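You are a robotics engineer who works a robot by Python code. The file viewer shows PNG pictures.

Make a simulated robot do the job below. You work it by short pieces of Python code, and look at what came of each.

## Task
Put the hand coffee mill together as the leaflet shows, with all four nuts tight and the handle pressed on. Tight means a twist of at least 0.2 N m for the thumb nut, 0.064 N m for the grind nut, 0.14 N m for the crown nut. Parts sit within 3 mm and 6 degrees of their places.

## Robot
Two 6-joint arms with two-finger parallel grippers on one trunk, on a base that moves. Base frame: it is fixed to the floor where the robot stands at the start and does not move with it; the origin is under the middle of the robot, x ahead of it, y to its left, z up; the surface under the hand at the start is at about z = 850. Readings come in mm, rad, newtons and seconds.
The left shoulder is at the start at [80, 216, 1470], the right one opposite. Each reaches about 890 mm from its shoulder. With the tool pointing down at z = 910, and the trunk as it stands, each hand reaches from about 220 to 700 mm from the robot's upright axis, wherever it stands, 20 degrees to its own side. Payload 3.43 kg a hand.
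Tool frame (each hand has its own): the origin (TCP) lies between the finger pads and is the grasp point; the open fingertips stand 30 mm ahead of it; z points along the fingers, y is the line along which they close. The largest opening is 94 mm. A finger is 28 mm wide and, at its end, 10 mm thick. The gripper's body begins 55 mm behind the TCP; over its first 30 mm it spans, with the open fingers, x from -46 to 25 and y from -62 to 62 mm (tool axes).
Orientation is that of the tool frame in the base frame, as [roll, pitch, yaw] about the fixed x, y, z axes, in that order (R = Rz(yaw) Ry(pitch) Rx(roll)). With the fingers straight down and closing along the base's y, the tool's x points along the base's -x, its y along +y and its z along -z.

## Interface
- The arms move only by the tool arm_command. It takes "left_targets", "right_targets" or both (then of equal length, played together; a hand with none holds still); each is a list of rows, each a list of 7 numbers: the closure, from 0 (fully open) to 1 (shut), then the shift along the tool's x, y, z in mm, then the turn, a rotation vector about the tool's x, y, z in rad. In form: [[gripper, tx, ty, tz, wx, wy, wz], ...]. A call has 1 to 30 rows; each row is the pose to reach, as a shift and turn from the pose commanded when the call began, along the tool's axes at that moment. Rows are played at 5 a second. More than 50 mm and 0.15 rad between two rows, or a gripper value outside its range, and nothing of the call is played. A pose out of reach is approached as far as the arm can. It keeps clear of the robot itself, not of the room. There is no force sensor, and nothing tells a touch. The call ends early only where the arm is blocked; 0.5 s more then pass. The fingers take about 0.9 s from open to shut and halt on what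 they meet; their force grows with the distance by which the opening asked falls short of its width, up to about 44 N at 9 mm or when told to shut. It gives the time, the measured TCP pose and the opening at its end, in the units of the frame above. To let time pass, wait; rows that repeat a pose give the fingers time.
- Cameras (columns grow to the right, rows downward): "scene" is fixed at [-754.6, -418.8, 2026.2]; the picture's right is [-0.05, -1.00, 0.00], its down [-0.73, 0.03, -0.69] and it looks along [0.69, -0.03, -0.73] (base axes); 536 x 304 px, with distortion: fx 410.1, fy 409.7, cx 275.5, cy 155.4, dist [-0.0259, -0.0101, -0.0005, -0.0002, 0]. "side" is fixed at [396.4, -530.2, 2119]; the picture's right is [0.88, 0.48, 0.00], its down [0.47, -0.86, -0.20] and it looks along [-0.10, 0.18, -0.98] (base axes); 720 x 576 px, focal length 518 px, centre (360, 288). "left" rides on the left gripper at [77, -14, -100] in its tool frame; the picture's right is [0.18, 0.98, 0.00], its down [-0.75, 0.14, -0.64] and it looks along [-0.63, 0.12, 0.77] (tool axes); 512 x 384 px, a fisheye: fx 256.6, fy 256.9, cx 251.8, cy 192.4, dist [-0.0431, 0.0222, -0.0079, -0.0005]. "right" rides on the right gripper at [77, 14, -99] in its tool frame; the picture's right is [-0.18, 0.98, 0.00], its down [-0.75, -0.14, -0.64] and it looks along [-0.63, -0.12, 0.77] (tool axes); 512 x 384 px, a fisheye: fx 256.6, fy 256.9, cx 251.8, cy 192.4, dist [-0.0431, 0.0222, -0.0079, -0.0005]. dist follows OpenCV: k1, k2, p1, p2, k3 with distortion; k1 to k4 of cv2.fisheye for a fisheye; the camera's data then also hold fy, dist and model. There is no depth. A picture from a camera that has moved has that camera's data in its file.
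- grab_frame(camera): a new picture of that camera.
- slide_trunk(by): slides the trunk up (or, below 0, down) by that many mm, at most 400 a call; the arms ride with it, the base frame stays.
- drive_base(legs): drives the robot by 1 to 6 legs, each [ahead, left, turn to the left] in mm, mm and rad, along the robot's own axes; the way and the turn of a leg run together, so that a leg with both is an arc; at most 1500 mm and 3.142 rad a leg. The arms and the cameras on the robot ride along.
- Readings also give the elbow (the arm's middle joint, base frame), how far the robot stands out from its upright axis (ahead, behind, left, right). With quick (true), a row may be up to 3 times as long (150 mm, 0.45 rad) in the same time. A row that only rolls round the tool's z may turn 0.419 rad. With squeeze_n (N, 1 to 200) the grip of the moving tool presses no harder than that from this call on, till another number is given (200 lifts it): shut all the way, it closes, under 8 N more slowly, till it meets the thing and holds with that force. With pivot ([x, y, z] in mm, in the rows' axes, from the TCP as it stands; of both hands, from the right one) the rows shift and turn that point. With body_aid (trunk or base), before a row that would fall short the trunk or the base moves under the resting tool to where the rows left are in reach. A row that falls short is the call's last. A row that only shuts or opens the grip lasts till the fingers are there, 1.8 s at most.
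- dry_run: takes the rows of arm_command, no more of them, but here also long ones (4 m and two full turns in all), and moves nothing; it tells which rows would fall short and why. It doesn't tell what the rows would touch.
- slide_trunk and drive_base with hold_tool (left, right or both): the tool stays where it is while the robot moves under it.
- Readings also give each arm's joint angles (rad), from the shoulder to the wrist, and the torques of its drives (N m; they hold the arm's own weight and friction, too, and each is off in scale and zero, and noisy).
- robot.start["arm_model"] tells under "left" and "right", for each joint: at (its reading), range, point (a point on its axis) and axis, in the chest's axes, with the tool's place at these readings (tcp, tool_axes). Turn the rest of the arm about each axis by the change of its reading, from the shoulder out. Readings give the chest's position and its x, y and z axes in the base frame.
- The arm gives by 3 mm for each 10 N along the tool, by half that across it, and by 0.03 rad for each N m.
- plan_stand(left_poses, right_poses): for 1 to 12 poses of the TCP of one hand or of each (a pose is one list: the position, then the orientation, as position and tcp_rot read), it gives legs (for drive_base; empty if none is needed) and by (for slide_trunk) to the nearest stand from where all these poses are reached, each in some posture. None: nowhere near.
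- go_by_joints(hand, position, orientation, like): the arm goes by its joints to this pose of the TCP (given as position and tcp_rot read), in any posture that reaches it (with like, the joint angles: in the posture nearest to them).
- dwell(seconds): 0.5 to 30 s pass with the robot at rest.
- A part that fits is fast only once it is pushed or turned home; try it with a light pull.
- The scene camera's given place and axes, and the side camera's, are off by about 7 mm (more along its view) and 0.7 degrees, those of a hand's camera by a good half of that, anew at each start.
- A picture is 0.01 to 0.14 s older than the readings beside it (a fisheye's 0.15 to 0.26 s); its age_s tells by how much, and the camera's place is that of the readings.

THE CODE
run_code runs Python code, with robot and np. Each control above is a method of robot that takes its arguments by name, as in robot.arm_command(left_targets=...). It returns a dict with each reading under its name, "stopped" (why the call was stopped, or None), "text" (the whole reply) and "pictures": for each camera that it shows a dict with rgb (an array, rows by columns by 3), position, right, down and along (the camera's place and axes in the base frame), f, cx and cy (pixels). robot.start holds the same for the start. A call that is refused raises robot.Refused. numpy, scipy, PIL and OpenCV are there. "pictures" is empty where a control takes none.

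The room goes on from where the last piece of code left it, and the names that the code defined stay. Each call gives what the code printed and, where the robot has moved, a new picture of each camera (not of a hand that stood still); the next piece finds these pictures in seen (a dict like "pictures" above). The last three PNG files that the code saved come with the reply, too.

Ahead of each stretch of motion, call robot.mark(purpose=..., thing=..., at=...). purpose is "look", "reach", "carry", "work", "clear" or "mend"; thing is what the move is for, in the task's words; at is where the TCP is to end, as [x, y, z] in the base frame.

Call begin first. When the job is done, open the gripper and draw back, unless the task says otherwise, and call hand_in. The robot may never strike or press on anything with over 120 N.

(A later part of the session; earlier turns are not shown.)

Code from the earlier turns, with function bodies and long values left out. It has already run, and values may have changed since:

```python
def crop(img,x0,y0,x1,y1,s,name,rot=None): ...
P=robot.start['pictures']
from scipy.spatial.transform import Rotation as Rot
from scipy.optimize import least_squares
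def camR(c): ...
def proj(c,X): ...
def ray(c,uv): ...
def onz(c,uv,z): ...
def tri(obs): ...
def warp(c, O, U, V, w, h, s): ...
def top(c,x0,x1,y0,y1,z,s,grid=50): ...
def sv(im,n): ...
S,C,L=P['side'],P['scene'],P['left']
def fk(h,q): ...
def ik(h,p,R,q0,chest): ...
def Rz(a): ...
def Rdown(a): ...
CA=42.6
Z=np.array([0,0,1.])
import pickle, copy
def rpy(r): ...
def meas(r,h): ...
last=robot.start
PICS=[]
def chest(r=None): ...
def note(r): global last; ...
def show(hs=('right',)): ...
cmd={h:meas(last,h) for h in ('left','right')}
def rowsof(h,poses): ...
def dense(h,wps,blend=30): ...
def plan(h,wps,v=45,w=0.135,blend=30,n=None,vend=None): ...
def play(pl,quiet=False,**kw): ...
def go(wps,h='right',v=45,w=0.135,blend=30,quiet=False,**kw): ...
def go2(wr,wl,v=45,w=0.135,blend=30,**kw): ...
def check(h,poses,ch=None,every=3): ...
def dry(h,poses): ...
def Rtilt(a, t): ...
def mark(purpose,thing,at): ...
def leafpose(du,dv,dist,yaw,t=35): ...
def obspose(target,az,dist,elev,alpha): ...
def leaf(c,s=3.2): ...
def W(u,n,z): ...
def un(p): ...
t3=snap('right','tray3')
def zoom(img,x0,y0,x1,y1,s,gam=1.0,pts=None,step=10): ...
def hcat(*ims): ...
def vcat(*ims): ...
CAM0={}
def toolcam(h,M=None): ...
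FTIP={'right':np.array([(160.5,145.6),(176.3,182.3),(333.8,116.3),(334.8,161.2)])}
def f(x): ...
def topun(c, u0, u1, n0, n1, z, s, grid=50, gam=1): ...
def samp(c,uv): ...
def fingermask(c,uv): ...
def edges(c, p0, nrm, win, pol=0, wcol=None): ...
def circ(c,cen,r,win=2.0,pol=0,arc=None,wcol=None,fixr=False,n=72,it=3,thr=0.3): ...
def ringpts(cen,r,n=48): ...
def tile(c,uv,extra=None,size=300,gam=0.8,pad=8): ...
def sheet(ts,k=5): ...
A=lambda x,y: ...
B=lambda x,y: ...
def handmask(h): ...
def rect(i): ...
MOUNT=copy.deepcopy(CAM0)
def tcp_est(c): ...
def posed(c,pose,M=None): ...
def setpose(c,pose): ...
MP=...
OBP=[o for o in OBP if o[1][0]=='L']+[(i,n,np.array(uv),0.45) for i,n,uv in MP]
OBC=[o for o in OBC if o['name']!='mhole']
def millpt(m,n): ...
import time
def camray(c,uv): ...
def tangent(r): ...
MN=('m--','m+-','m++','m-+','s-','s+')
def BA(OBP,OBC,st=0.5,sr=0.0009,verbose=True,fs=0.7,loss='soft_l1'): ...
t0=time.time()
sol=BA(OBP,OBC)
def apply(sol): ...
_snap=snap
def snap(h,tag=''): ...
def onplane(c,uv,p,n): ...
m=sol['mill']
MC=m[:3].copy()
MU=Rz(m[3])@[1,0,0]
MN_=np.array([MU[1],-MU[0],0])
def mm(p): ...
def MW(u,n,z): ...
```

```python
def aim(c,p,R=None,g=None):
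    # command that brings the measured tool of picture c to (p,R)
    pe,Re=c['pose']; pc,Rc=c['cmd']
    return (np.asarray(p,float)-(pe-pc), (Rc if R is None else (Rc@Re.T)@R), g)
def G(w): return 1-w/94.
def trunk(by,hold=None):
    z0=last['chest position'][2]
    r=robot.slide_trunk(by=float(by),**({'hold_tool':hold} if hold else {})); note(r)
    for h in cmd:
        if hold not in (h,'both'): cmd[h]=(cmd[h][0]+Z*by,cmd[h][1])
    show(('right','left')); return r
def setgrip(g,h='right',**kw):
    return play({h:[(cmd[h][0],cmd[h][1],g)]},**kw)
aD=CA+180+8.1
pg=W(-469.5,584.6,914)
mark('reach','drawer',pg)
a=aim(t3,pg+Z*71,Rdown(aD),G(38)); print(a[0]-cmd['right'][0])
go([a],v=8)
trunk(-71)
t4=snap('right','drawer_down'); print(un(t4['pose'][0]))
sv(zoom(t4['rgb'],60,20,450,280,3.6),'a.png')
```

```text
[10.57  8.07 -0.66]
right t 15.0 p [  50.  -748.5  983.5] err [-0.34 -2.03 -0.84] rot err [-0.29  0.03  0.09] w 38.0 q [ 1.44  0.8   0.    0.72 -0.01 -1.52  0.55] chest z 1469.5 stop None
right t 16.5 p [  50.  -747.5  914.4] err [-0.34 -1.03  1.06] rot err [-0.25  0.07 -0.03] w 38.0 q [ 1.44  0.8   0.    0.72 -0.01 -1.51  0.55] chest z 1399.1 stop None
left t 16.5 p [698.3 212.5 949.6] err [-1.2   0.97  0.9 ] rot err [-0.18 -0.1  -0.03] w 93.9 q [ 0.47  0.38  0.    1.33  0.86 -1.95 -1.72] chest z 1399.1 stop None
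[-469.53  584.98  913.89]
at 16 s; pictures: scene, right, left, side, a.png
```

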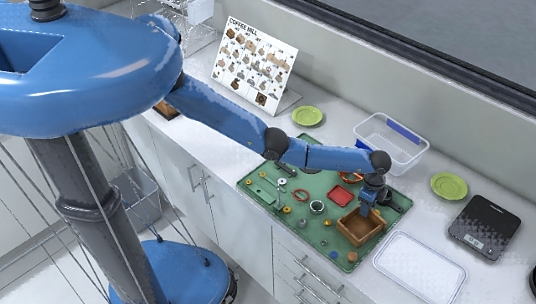

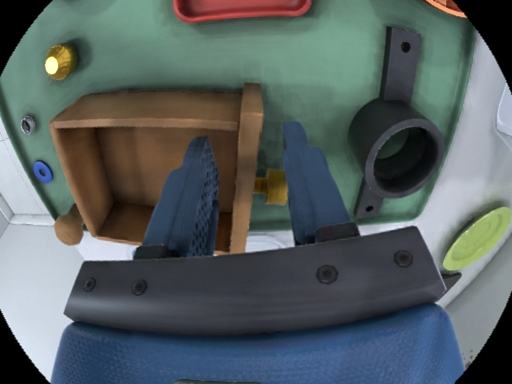

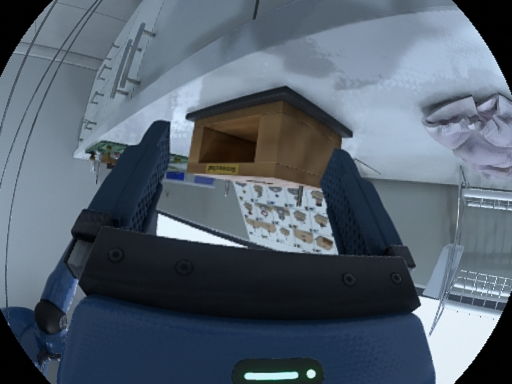

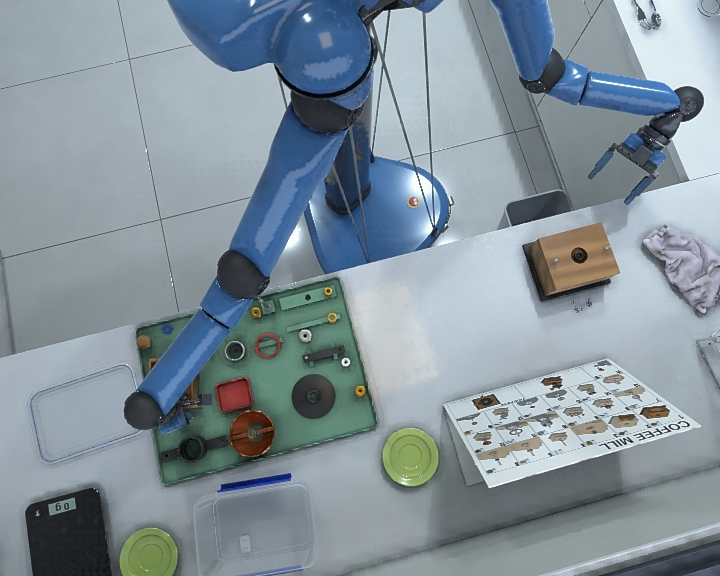

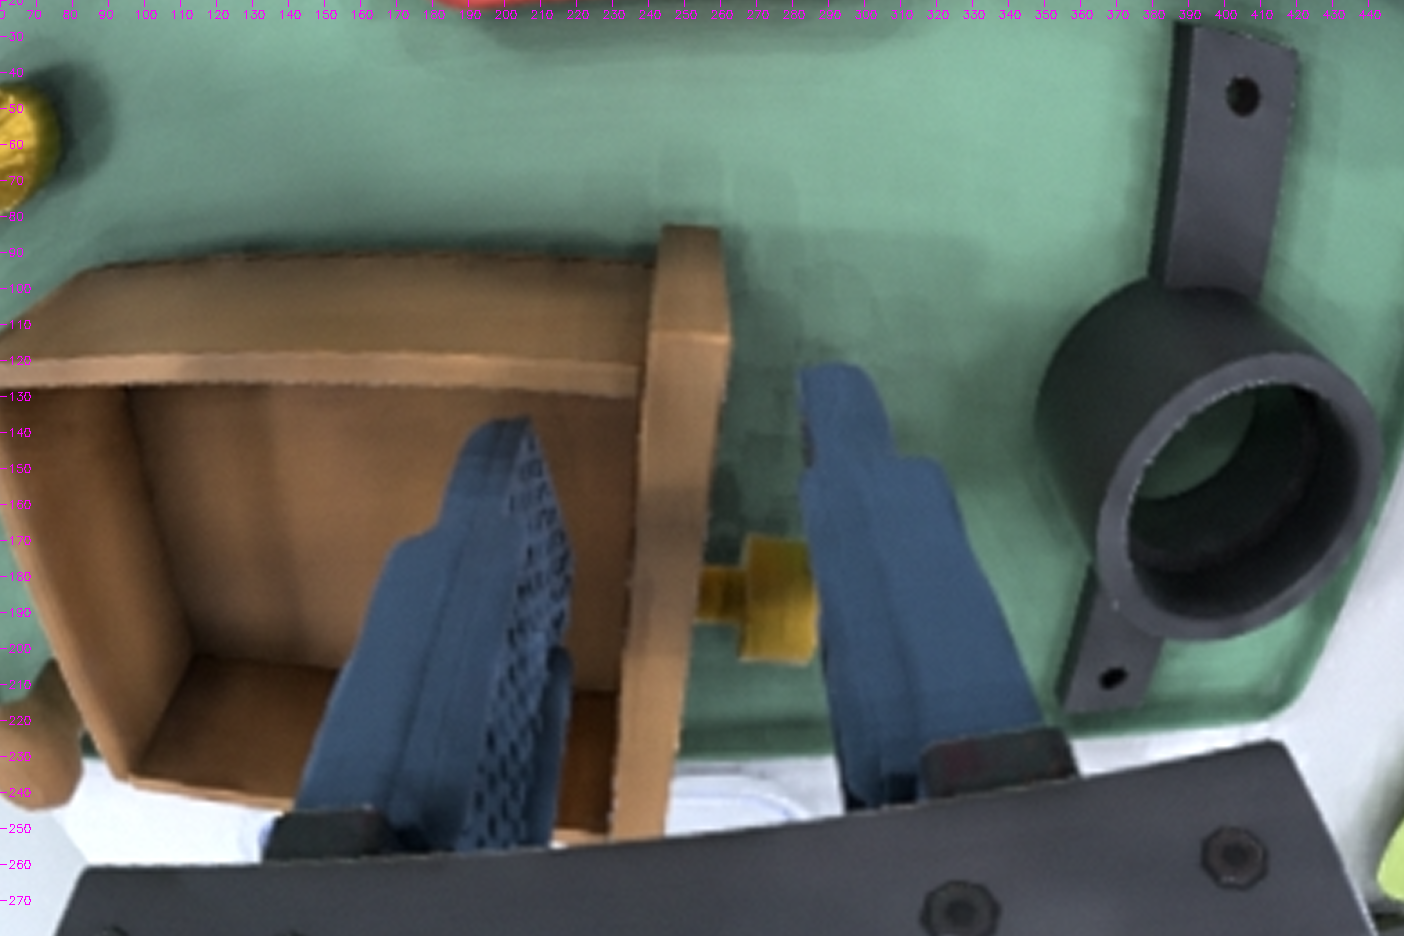

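```python
l2=snap('left','ob_low')
sv(zoom(t4['rgb'],40,70,280,265,6),'a.png')
for nm,a,b in [('plate top in',(229.7,59.3),(239.8,111.8)),('plate top out',(243.3,56.0),(262.3,113)),('plate bot out',(244.6,47.8),(259.6,83)),('knob',(277,115.3),(276,186.5))]:
    X,e=tri([(t3,a),(t4,b)]); print(nm,un(X),e)
sv(zoom(l2['rgb'],180,75,360,215,7,0.6),'b.png')
```

```text
plate top in [-440.77  583.2   897.48] [array([-0.9,  0.6]), array([ 1.6, -0.5])]
plate top out [-441.53  592.97  898.02] [array([-0.6,  0.5]), array([ 1.2, -0.5])]
plate bot out [-442.12  593.03  846.67] [array([-0.3,  0.2]), array([ 0.4, -0.2])]
knob [-502.37  601.67  875.32] [array([-0.6,  0.4]), array([ 0.9, -0.3])]
at 16 s; pictures: a.png, b.png
```

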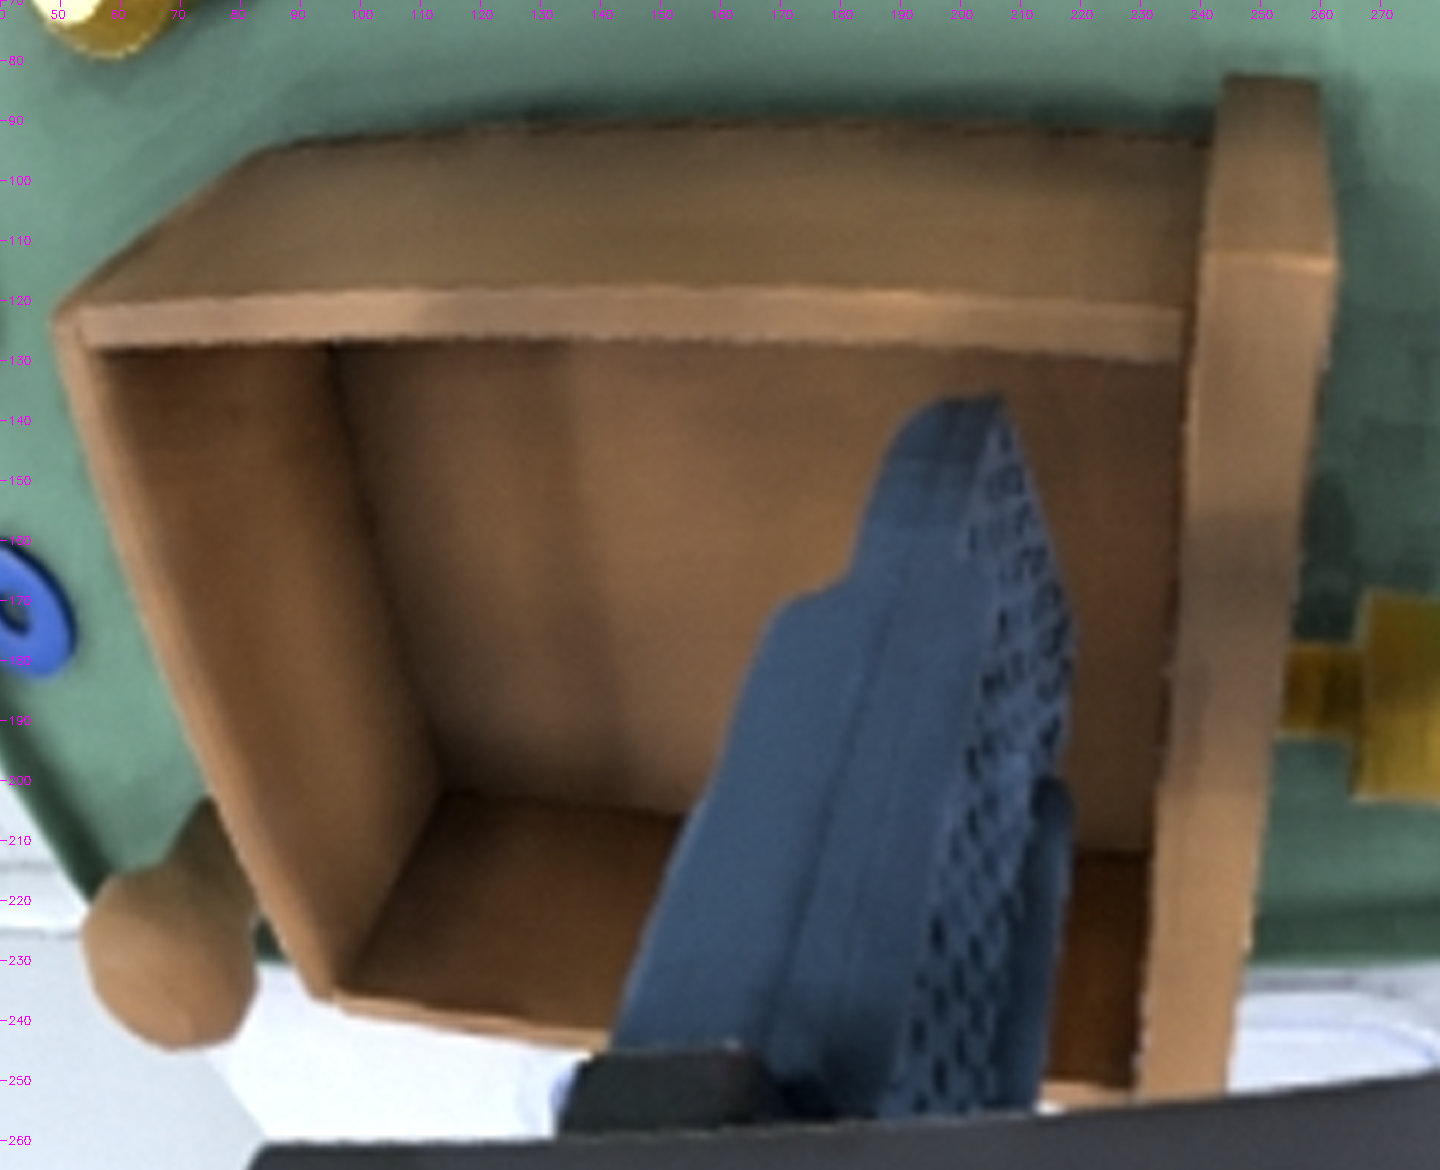

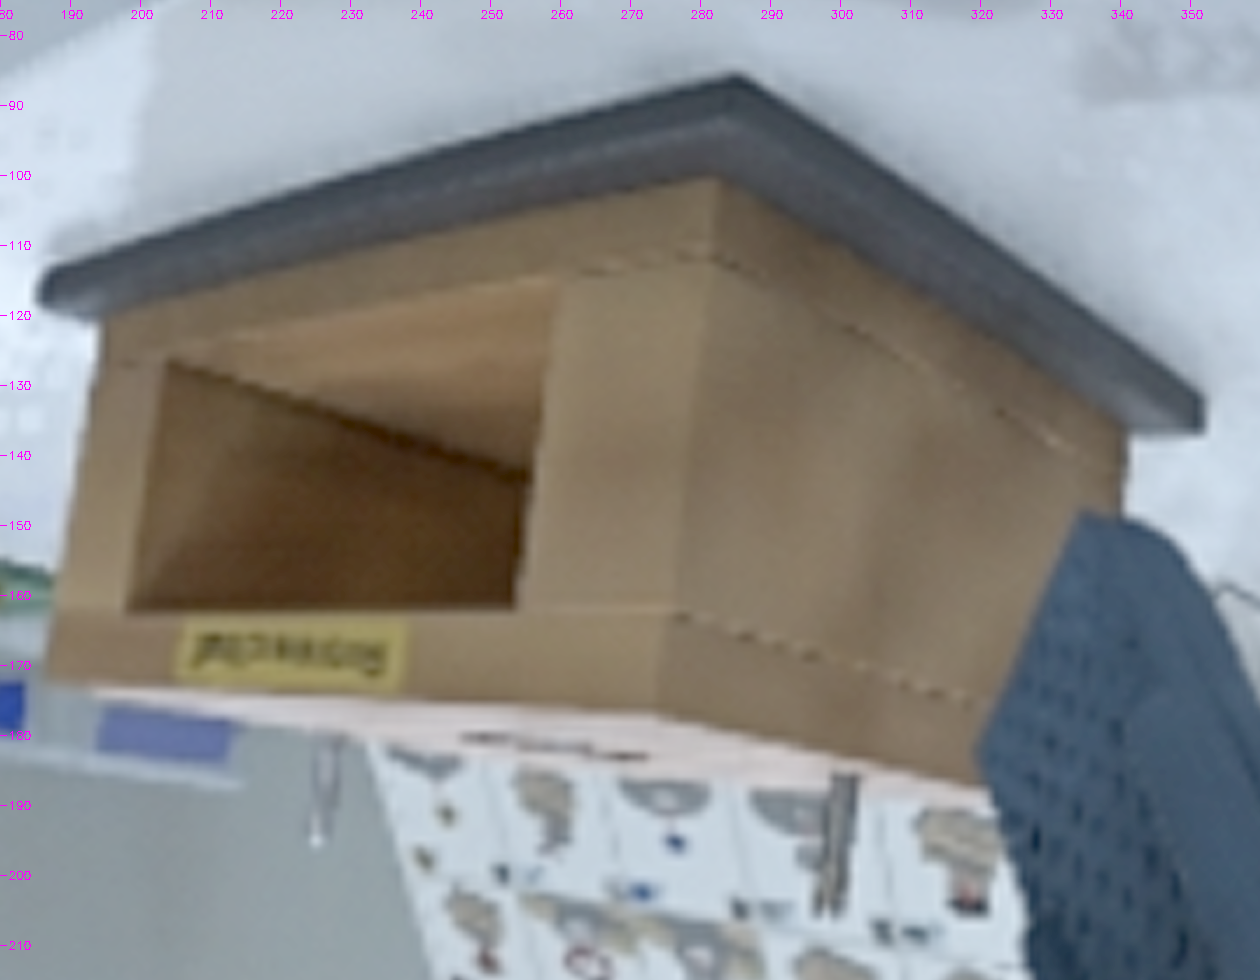

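```python
def addp(i,n,uv,s=0.45): 
    global OBP
    OBP=[o for o in OBP if not(o[0]==i and o[1]==n)]+[(i,n,np.array(uv,float),s)]
def addc(c,n,uv,z,r,pol=0,arc=None,win=2,wcol=None,sig=0.4):
    global OBC
    p=onz(c,uv,z) if len(uv)==2 else uv
    o=circ(c,p,r,win,pol,arc,wcol); o['name']=n; o['sig']=sig
    OBC=[k for k in OBC if not(k['id']==c['id'] and k['name']==n)]+[o]; print(c['id'],n,un(o['c']),round(o['r'],2),round(o['rms'],2),o['n']); return tile(c,o['uv'],size=230)
for n,a,b in [('dr_pti',(229.7,59.3),(239.8,111.8)),('dr_pto',(243.3,56.0),(262.3,113))]: addp(14,n,a,.6); addp(15,n,b,.6)
addp(15,'dr_fb',(259.6,83)); addp(15,'dr_backtop',(48.6,122))
addp(13,'dr_backbot',(186.5,217)); addp(15,'dr_backbot',(83.5,94.7),.8)
addp(16,'m--',(186.3,172)); addp(16,'m+-',(274,176.6)); addp(16,'s+',(298.2,206)); addp(16,'s-',(225.3,195.8))
for n,a,b in [('o_bl',(212.3,78.3),(203.3,126)),('o_br',(266.8,56.2),(259.7,114.5)),('o_tr',(262,94.8),(253.8,162)),('o_tl',(205.8,110.3),(197.7,162.3)),('o_cb',(287.8,42),(282.8,100.3))]: addp(9,n,a); addp(16,n,b)
ts=[addc(t3,'hous_h2',(365,125.7),859,3.2,1),addc(t4,'hous_h2',(369.2,208.3),859,3.2,1),
addc(t3,'hous_in',(366,68),890,24,1),addc(t4,'hous_in',(405,159),890,24,1),
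addc(t3,'blue',(95.3,163),855,11,0,wcol=[0,1,-1]),addc(t4,'blue',(43,171.5),855,11,0,wcol=[0,1,-1]),
addc(t3,'crown_t',(94.6,71.3),872,5.5,-1),addc(t4,'crown_t',(51.5,65),872,5.5,-1),
addc(t3,'springh',(78.5,126.3),865,4.5,1),addc(t4,'springh',(26,127),865,4.5,1)]
sv(sheet(ts,6),'a.png')
sol=BA(OBP,OBC); apply(sol)
m=sol['mill']; MC=m[:3].copy(); MU=Rz(m[3])@[1,0,0]; MN_=np.array([MU[1],-MU[0],0])
for n in sol['P']:
    if n[:2]=='o_': print(n,mm(sol['P'][n]))
print(proj(toolcam('right',MOUNT['right']),[[13.8,-19.9,30],[-13.8,-19.9,30],[13.8,19.9,30]]))
```

```text
14 hous_h2 [-542.59  684.9   859.  ] 3.18 0.12 72
15 hous_h2 [-543.05  684.51  859.  ] 3.43 0.08 72
14 hous_in [-474.42  682.74  890.  ] 24.34 0.2 70
15 hous_in [-473.78  681.41  890.  ] 24.23 0.2 70
14 blue [-490.71  389.5   855.  ] 12.33 0.05 72
15 blue [-490.4   388.44  855.  ] 12.41 0.06 72
14 crown_t [-401.12  466.06  872.  ] 5.96 0.12 72
15 crown_t [-400.51  464.33  872.  ] 6.19 0.12 72
14 springh [-439.75  408.66  865.  ] 3.75 0.21 70
15 springh [-438.45  406.33  865.  ] 5.61 0.2 64
cost 155.95133091873456 752
right [-6.35 -0.21  9.26] [-0.24 -0.26 -0.38] sd [0.42 0.32 0.69] [0.08 0.09 0.09]
left [ 1.15 -1.39  2.19] [-0.82 -0.74 -0.16] sd [0.46 0.38 0.69] [0.07 0.08 0.08]
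finger [13.72  0.87 -0.2 ] [0.19 0.26 0.49]
mill [697.84   1.81 934.86  43.05  79.67  64.56  66.08  23.93] [0.36 0.49 0.49 0.14 0.3  0.27 0.29 0.35]
fing [array([-1.11, -0.63,  0.81,  0.01, -0.18,  1.41,  0.08, -2.28]), array([ 0.94,  0.78, -0.96, -0.42,  0.13, -0.13, -0.52,  0.36])]
0 start dp [0.26 0.72 0.15] dr [0.01 0.01 0.  ] pt rms - c rms 0.5
1 start dp [ 0.05  0.27 -0.47] dr [0.02 0.01 0.02] pt rms 0.6 c rms 0.4
4 stand dp [ 0.29 -0.43 -0.52] dr [ 0.02 -0.03  0.01] pt rms - c rms 0.5
5 stand dp [-1.45 -1.68  0.4 ] dr [-0.07  0.02 -0.05] pt rms 0.6 c rms 0.7
8 leaf0 dp [ 0.32  0.44 -0.12] dr [ 0.01 -0.   -0.01] pt rms 0.2 c rms -
9 ob1 dp [1.1  0.34 0.41] dr [-0.03 -0.    0.05] pt rms 0.4 c rms 1.0
10 leaf1 dp [-0.26 -0.17 -0.14] dr [-0.01  0.01  0.  ] pt rms 0.2 c rms -
11 leaf2 dp [ 0.16  0.31 -0.23] dr [ 0.01 -0.01  0.  ] pt rms 0.1 c rms -
12 tray1 dp [-0.51 -0.13  0.34] dr [ 0.    0.02 -0.01] pt rms - c rms 0.4
13 tray2 dp [-0.26 -0.07 -0.3 ] dr [-0.01 -0.    0.  ] pt rms 0.3 c rms 0.5
14 tray3 dp [-0.06  0.61  0.27] dr [ 0.03 -0.01 -0.02] pt rms 0.6 c rms 1.2
15 drawer_down dp [ 0.24 -0.6   0.01] dr [-0.01  0.01  0.01] pt rms 0.5 c rms 0.9
16 ob_low dp [-0.18 -0.26  0.17] dr [0.01 0.   0.01] pt rms 0.7 c rms -
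outliers []
blue [-490.11  389.87  855.42] 12.31
coneh [-341.57  404.03  871.38] 4.82
crankh [-87.9  540.4  870.89] 3.17
crown_t [-400.81  467.42  874.34] 5.97
gnuth [-161.33  488.89  865.21] 4.21
hous_h2 [-540.68  683.27  861.51] 3.26
hous_in [-474.33  682.34  889.34] 24.32
lid [-176.15  633.88  853.81] 53.55
mhole [514.91 471.02 934.86] 19.61
nutBh [-65.37 649.97 869.39] 3.16
ring [-335.3   484.09  875.51] 23.9
springh [-438.27  409.14  866.37] 4.87
white [-81.85 574.27 874.37] 10.19
whiteh [-81.46 573.72 876.12] 3.93
dr_backbot [-431.2   472.17  854.87]
dr_backtop [-431.56  471.07  894.84]
dr_fb [-440.69  593.24  853.45]
dr_pti [-439.93  583.45  900.53]
dr_pto [-440.62  593.02  901.22]
o_bl [461.99 406.47 871.48]
o_br [566.42 405.04 871.2 ]
o_cb [593.11 407.38 858.62]
o_tl [461.98 406.5  920.81]
o_tr [567.94 404.17 921.29]
o_bl [-52.41 -64.97 871.48]
o_br [ 52.03 -65.58 871.2 ]
o_cb [ 78.71 -63.02 858.62]
o_tl [-52.41 -64.94 920.81]
o_tr [ 53.56 -66.43 921.29]
[[206.73 135.05]
 [219.49 176.07]
 [281.74 122.39]]
at 16 s; pictures: a.png
```

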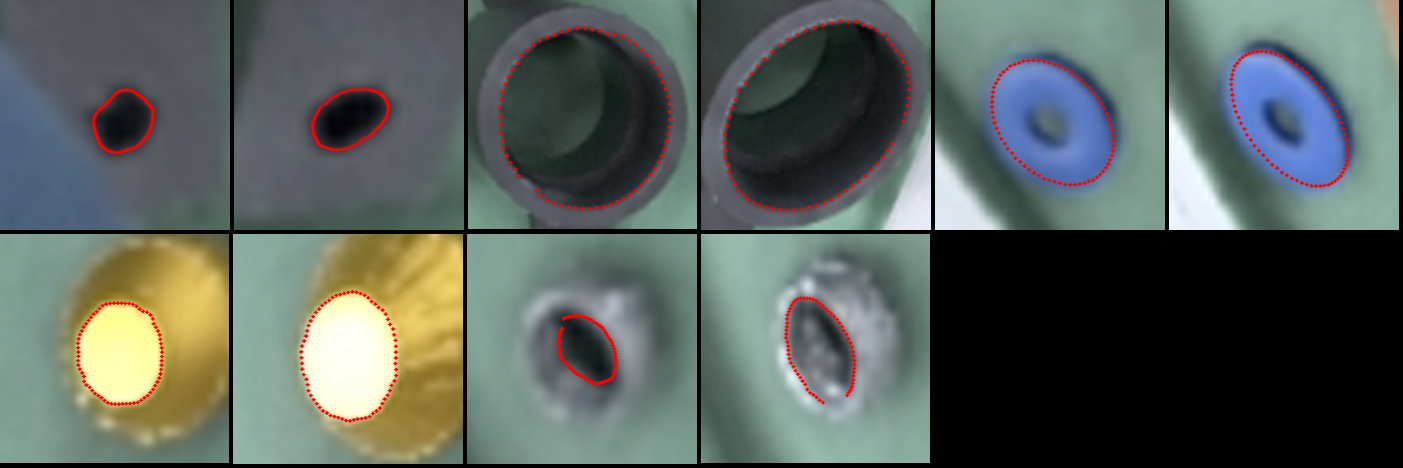

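```python
OBC=[o for o in OBC if o['name']!='springh']
def intool(c,X): p,R=c['pose']; return (np.asarray(X)-p)@R
def tcam(h='right'): return toolcam(h,MOUNT[h])
setgrip(1.0)
g1=snap('right','drawer_grip')
mark('carry','drawer',MW(-28,-200,935))
trunk(71)
g2=snap('right','drawer_lift')
sv(vcat(zoom(g1['rgb'],40,70,300,200,5),zoom(g2['rgb'],40,70,300,200,5)),'a.png')
```

```text
right t 17.4 p [  51.  -746.5  912.8] err [ 0.66 -0.03 -0.54] rot err [-0.25  0.07 -0.08] w 9.2 q [ 1.44  0.79  0.    0.73 -0.01 -1.52  0.56] chest z 1399.1 stop None
right t 18.8 p [  50.  -747.1  983.1] err [-0.34 -0.63 -1.24] rot err [-0.23 -0.09 -0.03] w 9.2 q [ 1.44  0.8   0.    0.72 -0.   -1.51  0.55] chest z 1470.2 stop None
left t 18.8 p [ 698.5  211.8 1020.3] err [-1.    0.27  0.6 ] rot err [-0.29 -0.08  0.14] w 93.9 q [ 0.47  0.38  0.    1.33  0.86 -1.95 -1.72] chest z 1470.2 stop None
at 19 s; pictures: scene, right, left, side, a.png
```

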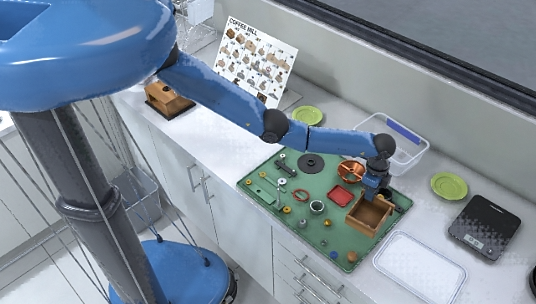

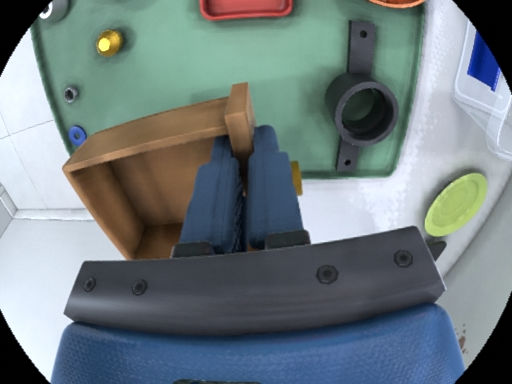

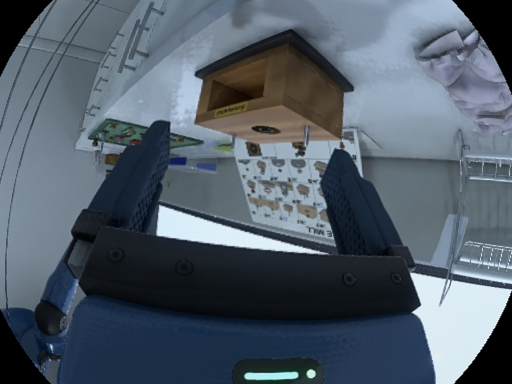

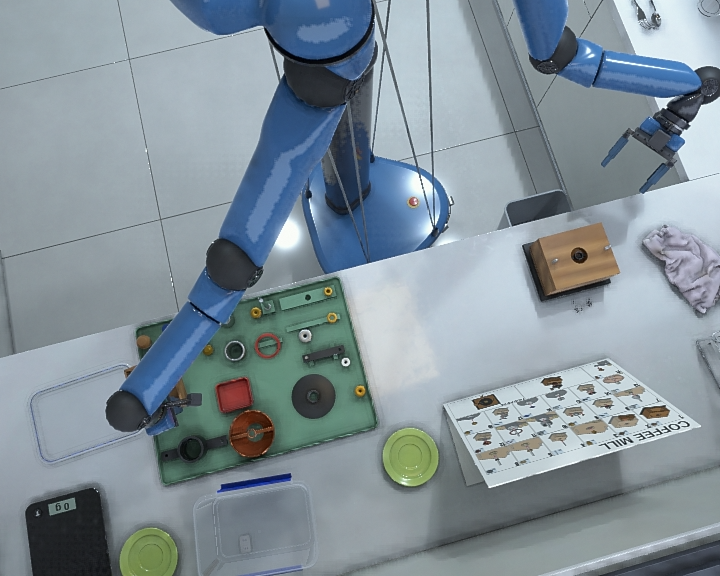

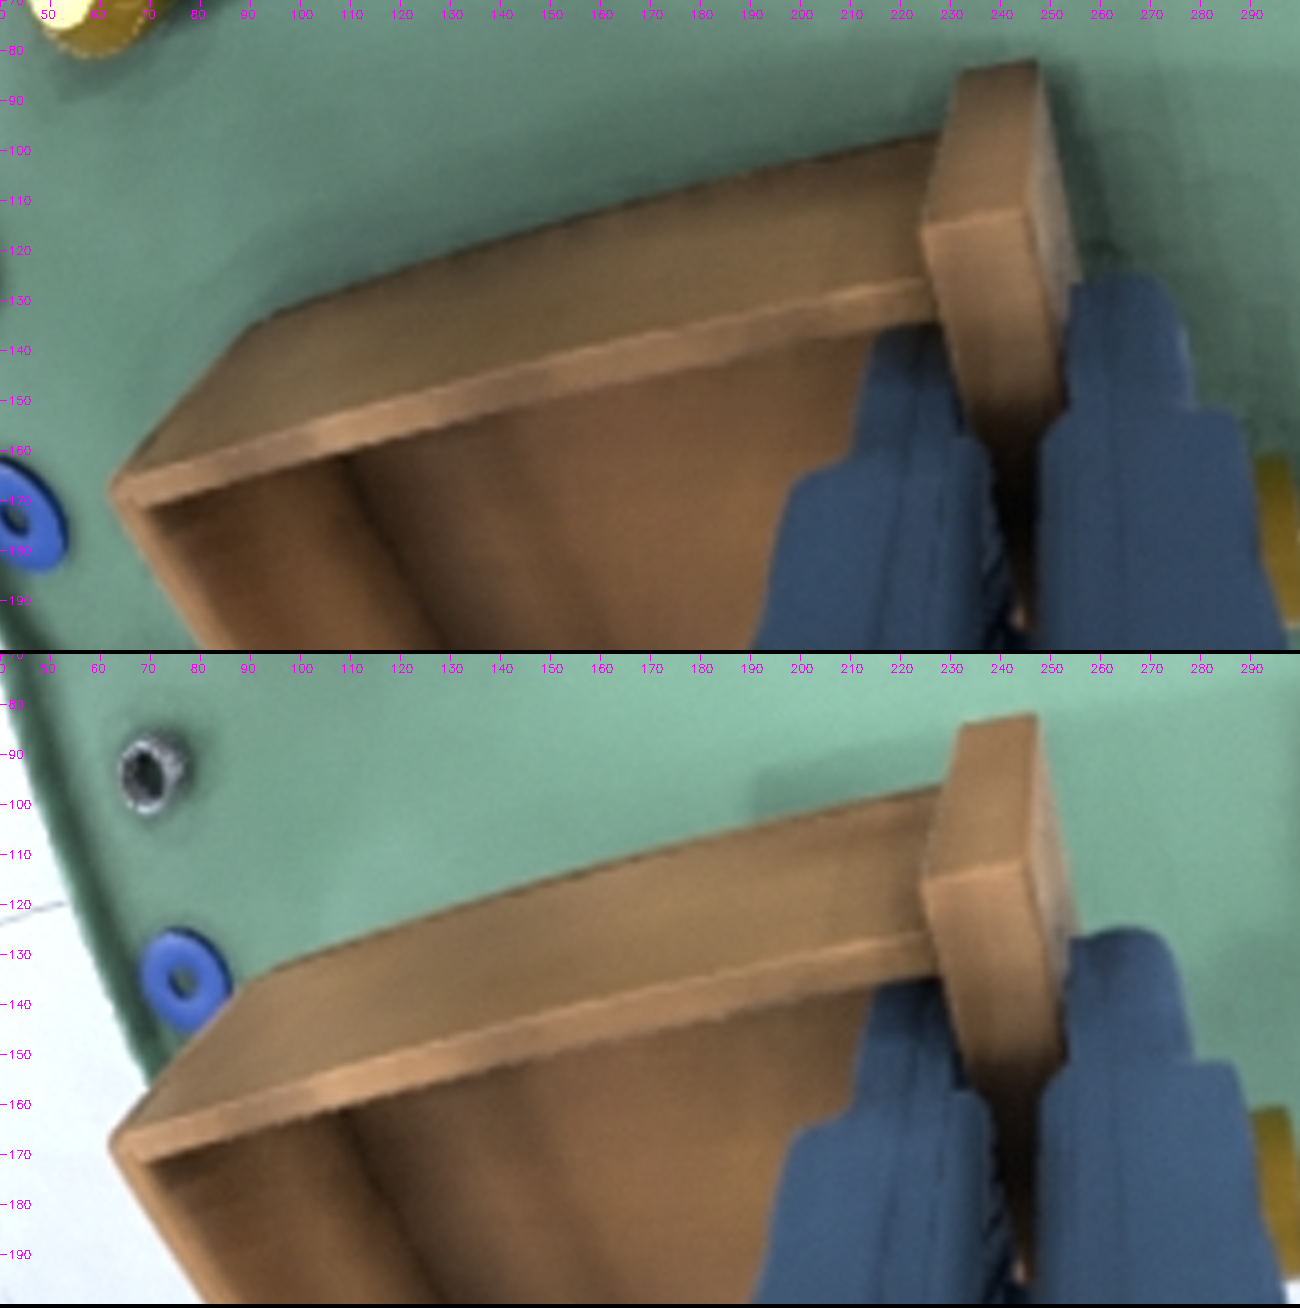

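```python
# drawer frame: x along the plate (to the camera's side), y toward the knob, z down from the bottom (like the tool)
DM={'pti':(57.8,-5,-47.5),'pto':(57.8,5,-47.5),'fb':(57.8,5,0),'fbi':(57.8,-5,0),'bt':(50.2,-117.2,-41.5),'bb':(50.2,-117.2,0),'ft':(50.2,-5,-41.5)}
ob={'pti':(224,115.7),'pto':(245.3,111.7),'fb':(247.5,81.8),'fbi':(232,84.3),'bt':(61.5,167.5),'bb':(90,135.5)}
tc=tcam()
def f(x):
    R=Rot.from_rotvec(x[3:]/100).as_matrix()
    return np.r_[(proj(tc,np.array([DM[k] for k in ob])@R.T+x[:3])-np.array(list(ob.values()))).ravel(),x[1]/0.5,(x[2]-60)/2,x[3:]/2]
s=least_squares(f,[-28,0,60,0,0,0]); print(s.x[:3],np.degrees(s.x[3:]/100),s.fun)
DH=(s.x[:3],Rot.from_rotvec(s.x[3:]/100).as_matrix())
for cc in (g1,g2):
    o=circ(cc,W(-474.3,682.3,889.3),24.3,2.5,1); print(un(o['c']),o['r'])
    o=circ(cc,W(-400.8,467.4,874.3),6,2.5,-1); print(un(o['c']),o['r'])
sd_=snap('side'); sc_=snap('scene')
sv(vcat(hcat(zoom(S['rgb'],120,300,260,500,4),zoom(sd_['rgb'],120,300,260,500,4)),hcat(zoom(C['rgb'],290,190,430,285,4),zoom(sc_['rgb'],290,190,430,285,4))),'a.png')
box=np.array([[x,y,z] for x in np.linspace(-50.2,50.2,6) for y in(-117.2,-5) for z in(0,-41.5)]+[[x,y,z] for x in (-50.2,50.2) for y in np.linspace(-117.2,-5,8) for z in(0,-41.5)])
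sv(zoom(g2['rgb'],40,60,320,270,5,pts=[proj(tc,box@DH[1].T+DH[0])]),'b.png')
```

```text
[-27.39   0.02  59.76] [-0.27  0.42 -0.  ] [-0.66 -0.06  0.95 -0.18  0.22 -0.03 -0.84  0.5   0.03  0.05  0.22 -0.23  0.03 -0.12 -0.24  0.37 -0.  ]
[-474.01  681.49  889.3 ] 24.1351011546617
[-400.63  467.81  874.3 ] 5.955466145805109
[-474.01  682.14  889.3 ] 24.272148366722657
[-400.41  467.06  874.3 ] 5.9599022526414664
at 19 s; pictures: a.png, b.png
```

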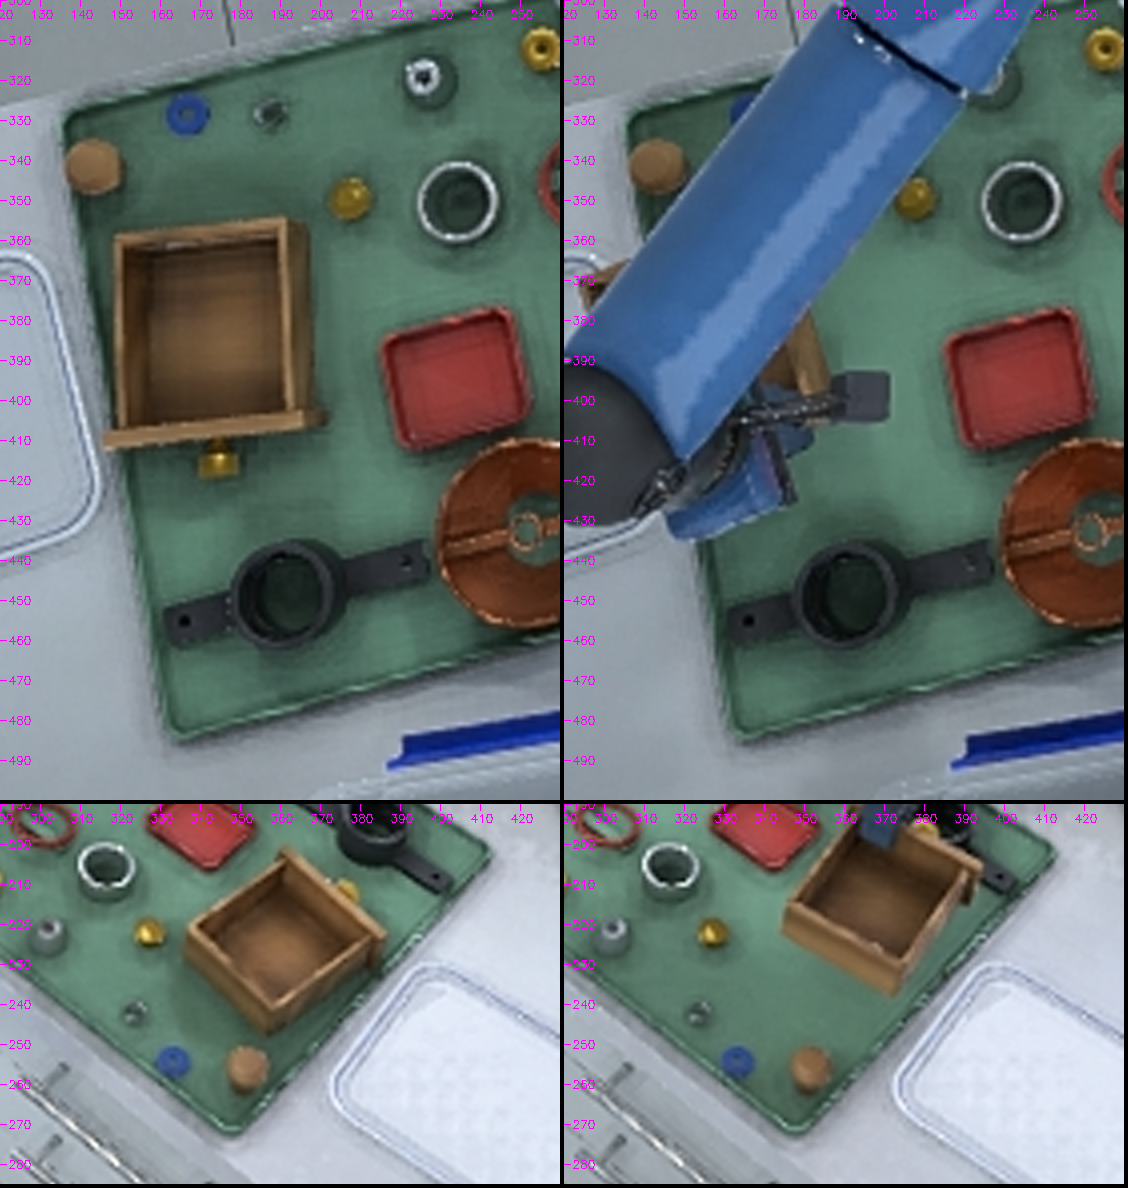

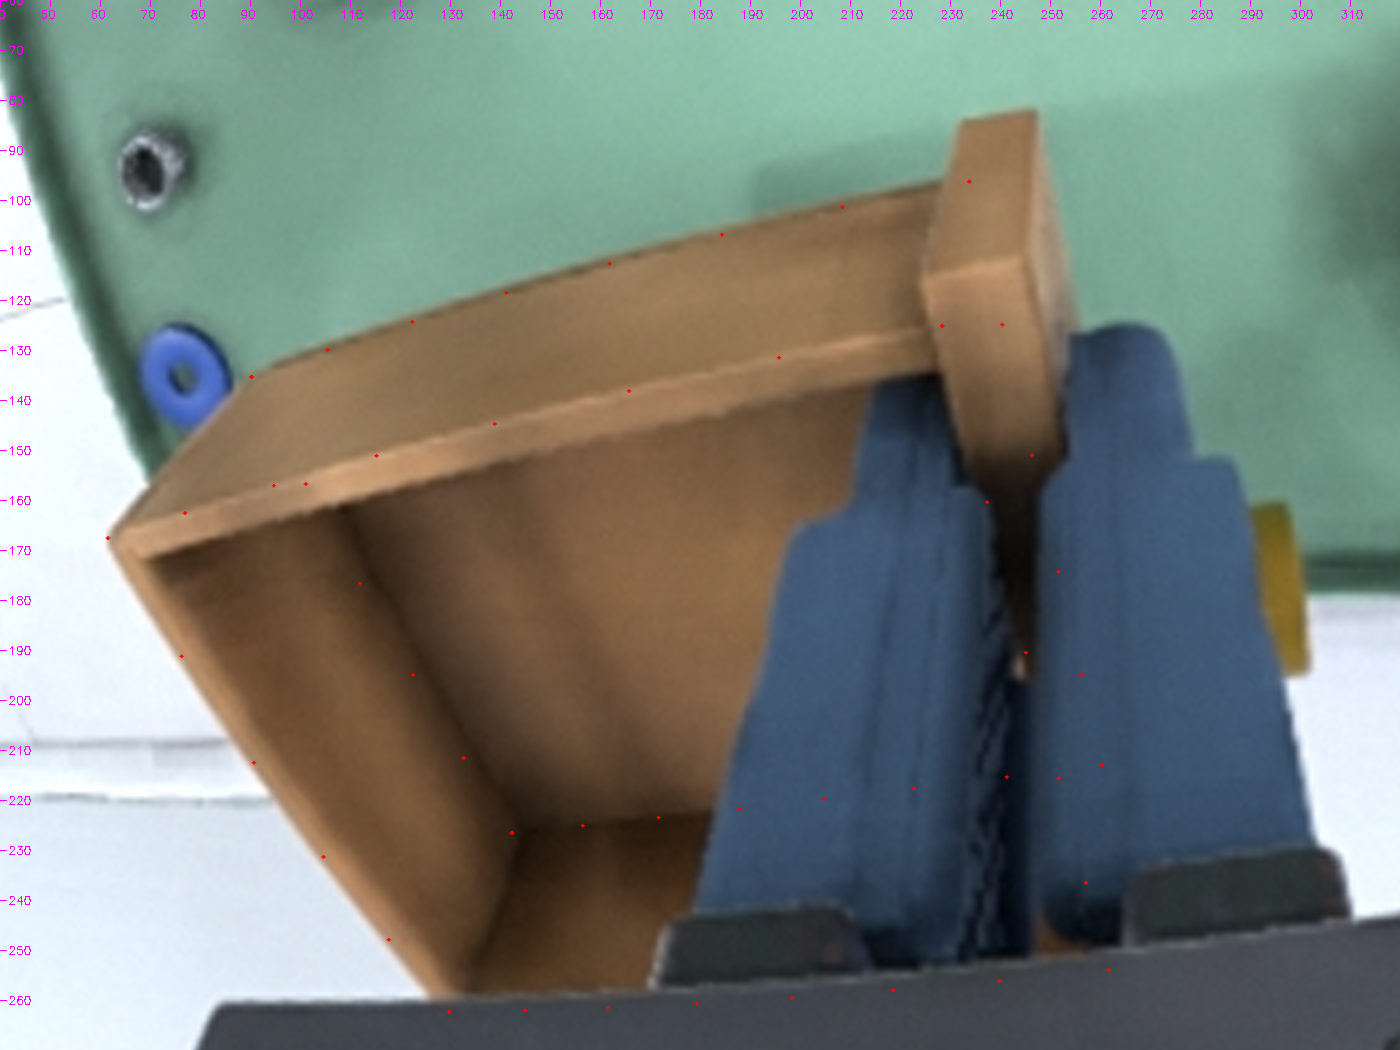

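```python
aM=float(sol['mill'][3])
wp=[(W(-200,590,990),Rdown(-85)),(W(100,450,980),Rdown(-20)),(MW(-190,-200,945),Rdown(aM-8)),(MW(-27.4,-196,935),Rdown(aM))]
pp=plan('right',wp,blend=60); print(len(pp)); check('right',pp)
ok=robot.dry_run(right_targets=rowsof('right',pp[:30]))['text']; print(ok)
if 'every row' in ok:
    go(wp,blend=60)
    d1=snap('right','dr_pre'); l3=snap('left','dr_pre')
    def boxw(c): p,R=c['pose']; return (box@DH[1].T+DH[0])@R.T+p
    opn=np.array([MW(u,-64.8,z) for u in np.linspace(-52.3,52.3,9) for z in (871.3,921)]+[MW(u,-64.8,z) for u in (-52.3,52.3) for z in np.linspace(871.3,921,5)])
    print(mm(d1['pose'][0]))
    sv(zoom(d1['rgb'],10,40,330,270,4.5,pts=[proj(d1,boxw(d1)),proj(d1,opn)]),'a.png'); sv(zoom(l3['rgb'],80,10,360,170,5,0.7,pts=[proj(l3,boxw(d1)),proj(l3,opn)]),'b.png')
```

```text
26
0 [  72. -728.  985.] q [ 1.41  0.69  0.92 -0.   -1.61  0.5 ] e 0.0 elb [ 106. -411. 1214.] wr [  73. -728. 1190.]
3 [ 173. -639.  988.] q [ 1.22  0.39  1.44 -0.   -1.83  0.3 ] e 0.0 elb [ 148. -323. 1148.] wr [ 174. -639. 1193.]
6 [ 261. -543.  989.] q [ 0.99  0.17  1.75 -0.   -1.92  0.13] e 0.0 elb [ 164. -247. 1120.] wr [ 261. -543. 1194.]
9 [ 308. -435.  986.] q [ 0.75 -0.04  1.99 -0.   -1.95 -0.03] e 0.0 elb [ 145. -172. 1107.] wr [ 308. -435. 1191.]
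12 [ 353. -325.  982.] q [ 0.4  -0.19  2.12 -0.   -1.94 -0.09] e 0.0 elb [ 109. -134. 1107.] wr [ 353. -325. 1187.]
15 [ 386. -212.  974.] q [-0.04 -0.25  2.15 -0.   -1.9  -0.06] e 0.0 elb [  82. -141. 1110.] wr [ 386. -212. 1179.]
18 [405. -93. 959.] q [-0.48 -0.2   2.07 -0.   -1.86 -0.02] e 0.0 elb [  97. -161. 1108.] wr [ 405.  -93. 1164.]
21 [436.  21. 945.] q [-0.79 -0.01  1.84 -0.   -1.82 -0.1 ] e 0.0 elb [ 161. -137. 1107.] wr [ 435.   21. 1150.]
24 [529. 113. 936.] q [-0.86  0.34  1.34 -0.   -1.69 -0.14] e 0.0 elb [ 263.  -65. 1141.] wr [ 529.  113. 1141.]
25 [544. 126. 935.] q [-0.86  0.41  1.24 -0.   -1.65 -0.15] e 0.0 elb [ 280.  -53. 1152.] wr [ 544.  126. 1140.]
every row is in reach
right t 24.5 p [545.  125.9 936.9] err [ 0.98 -0.43  1.9 ] rot err [-0.02 -0.02  0.24] w 9.1 q [-0.86  0.41  0.    1.25  0.   -1.65 -0.16] chest z 1469.9 stop None
[ -27.6  -195.23  936.21]
at 24 s; pictures: scene, right, side, a.png, b.png
```

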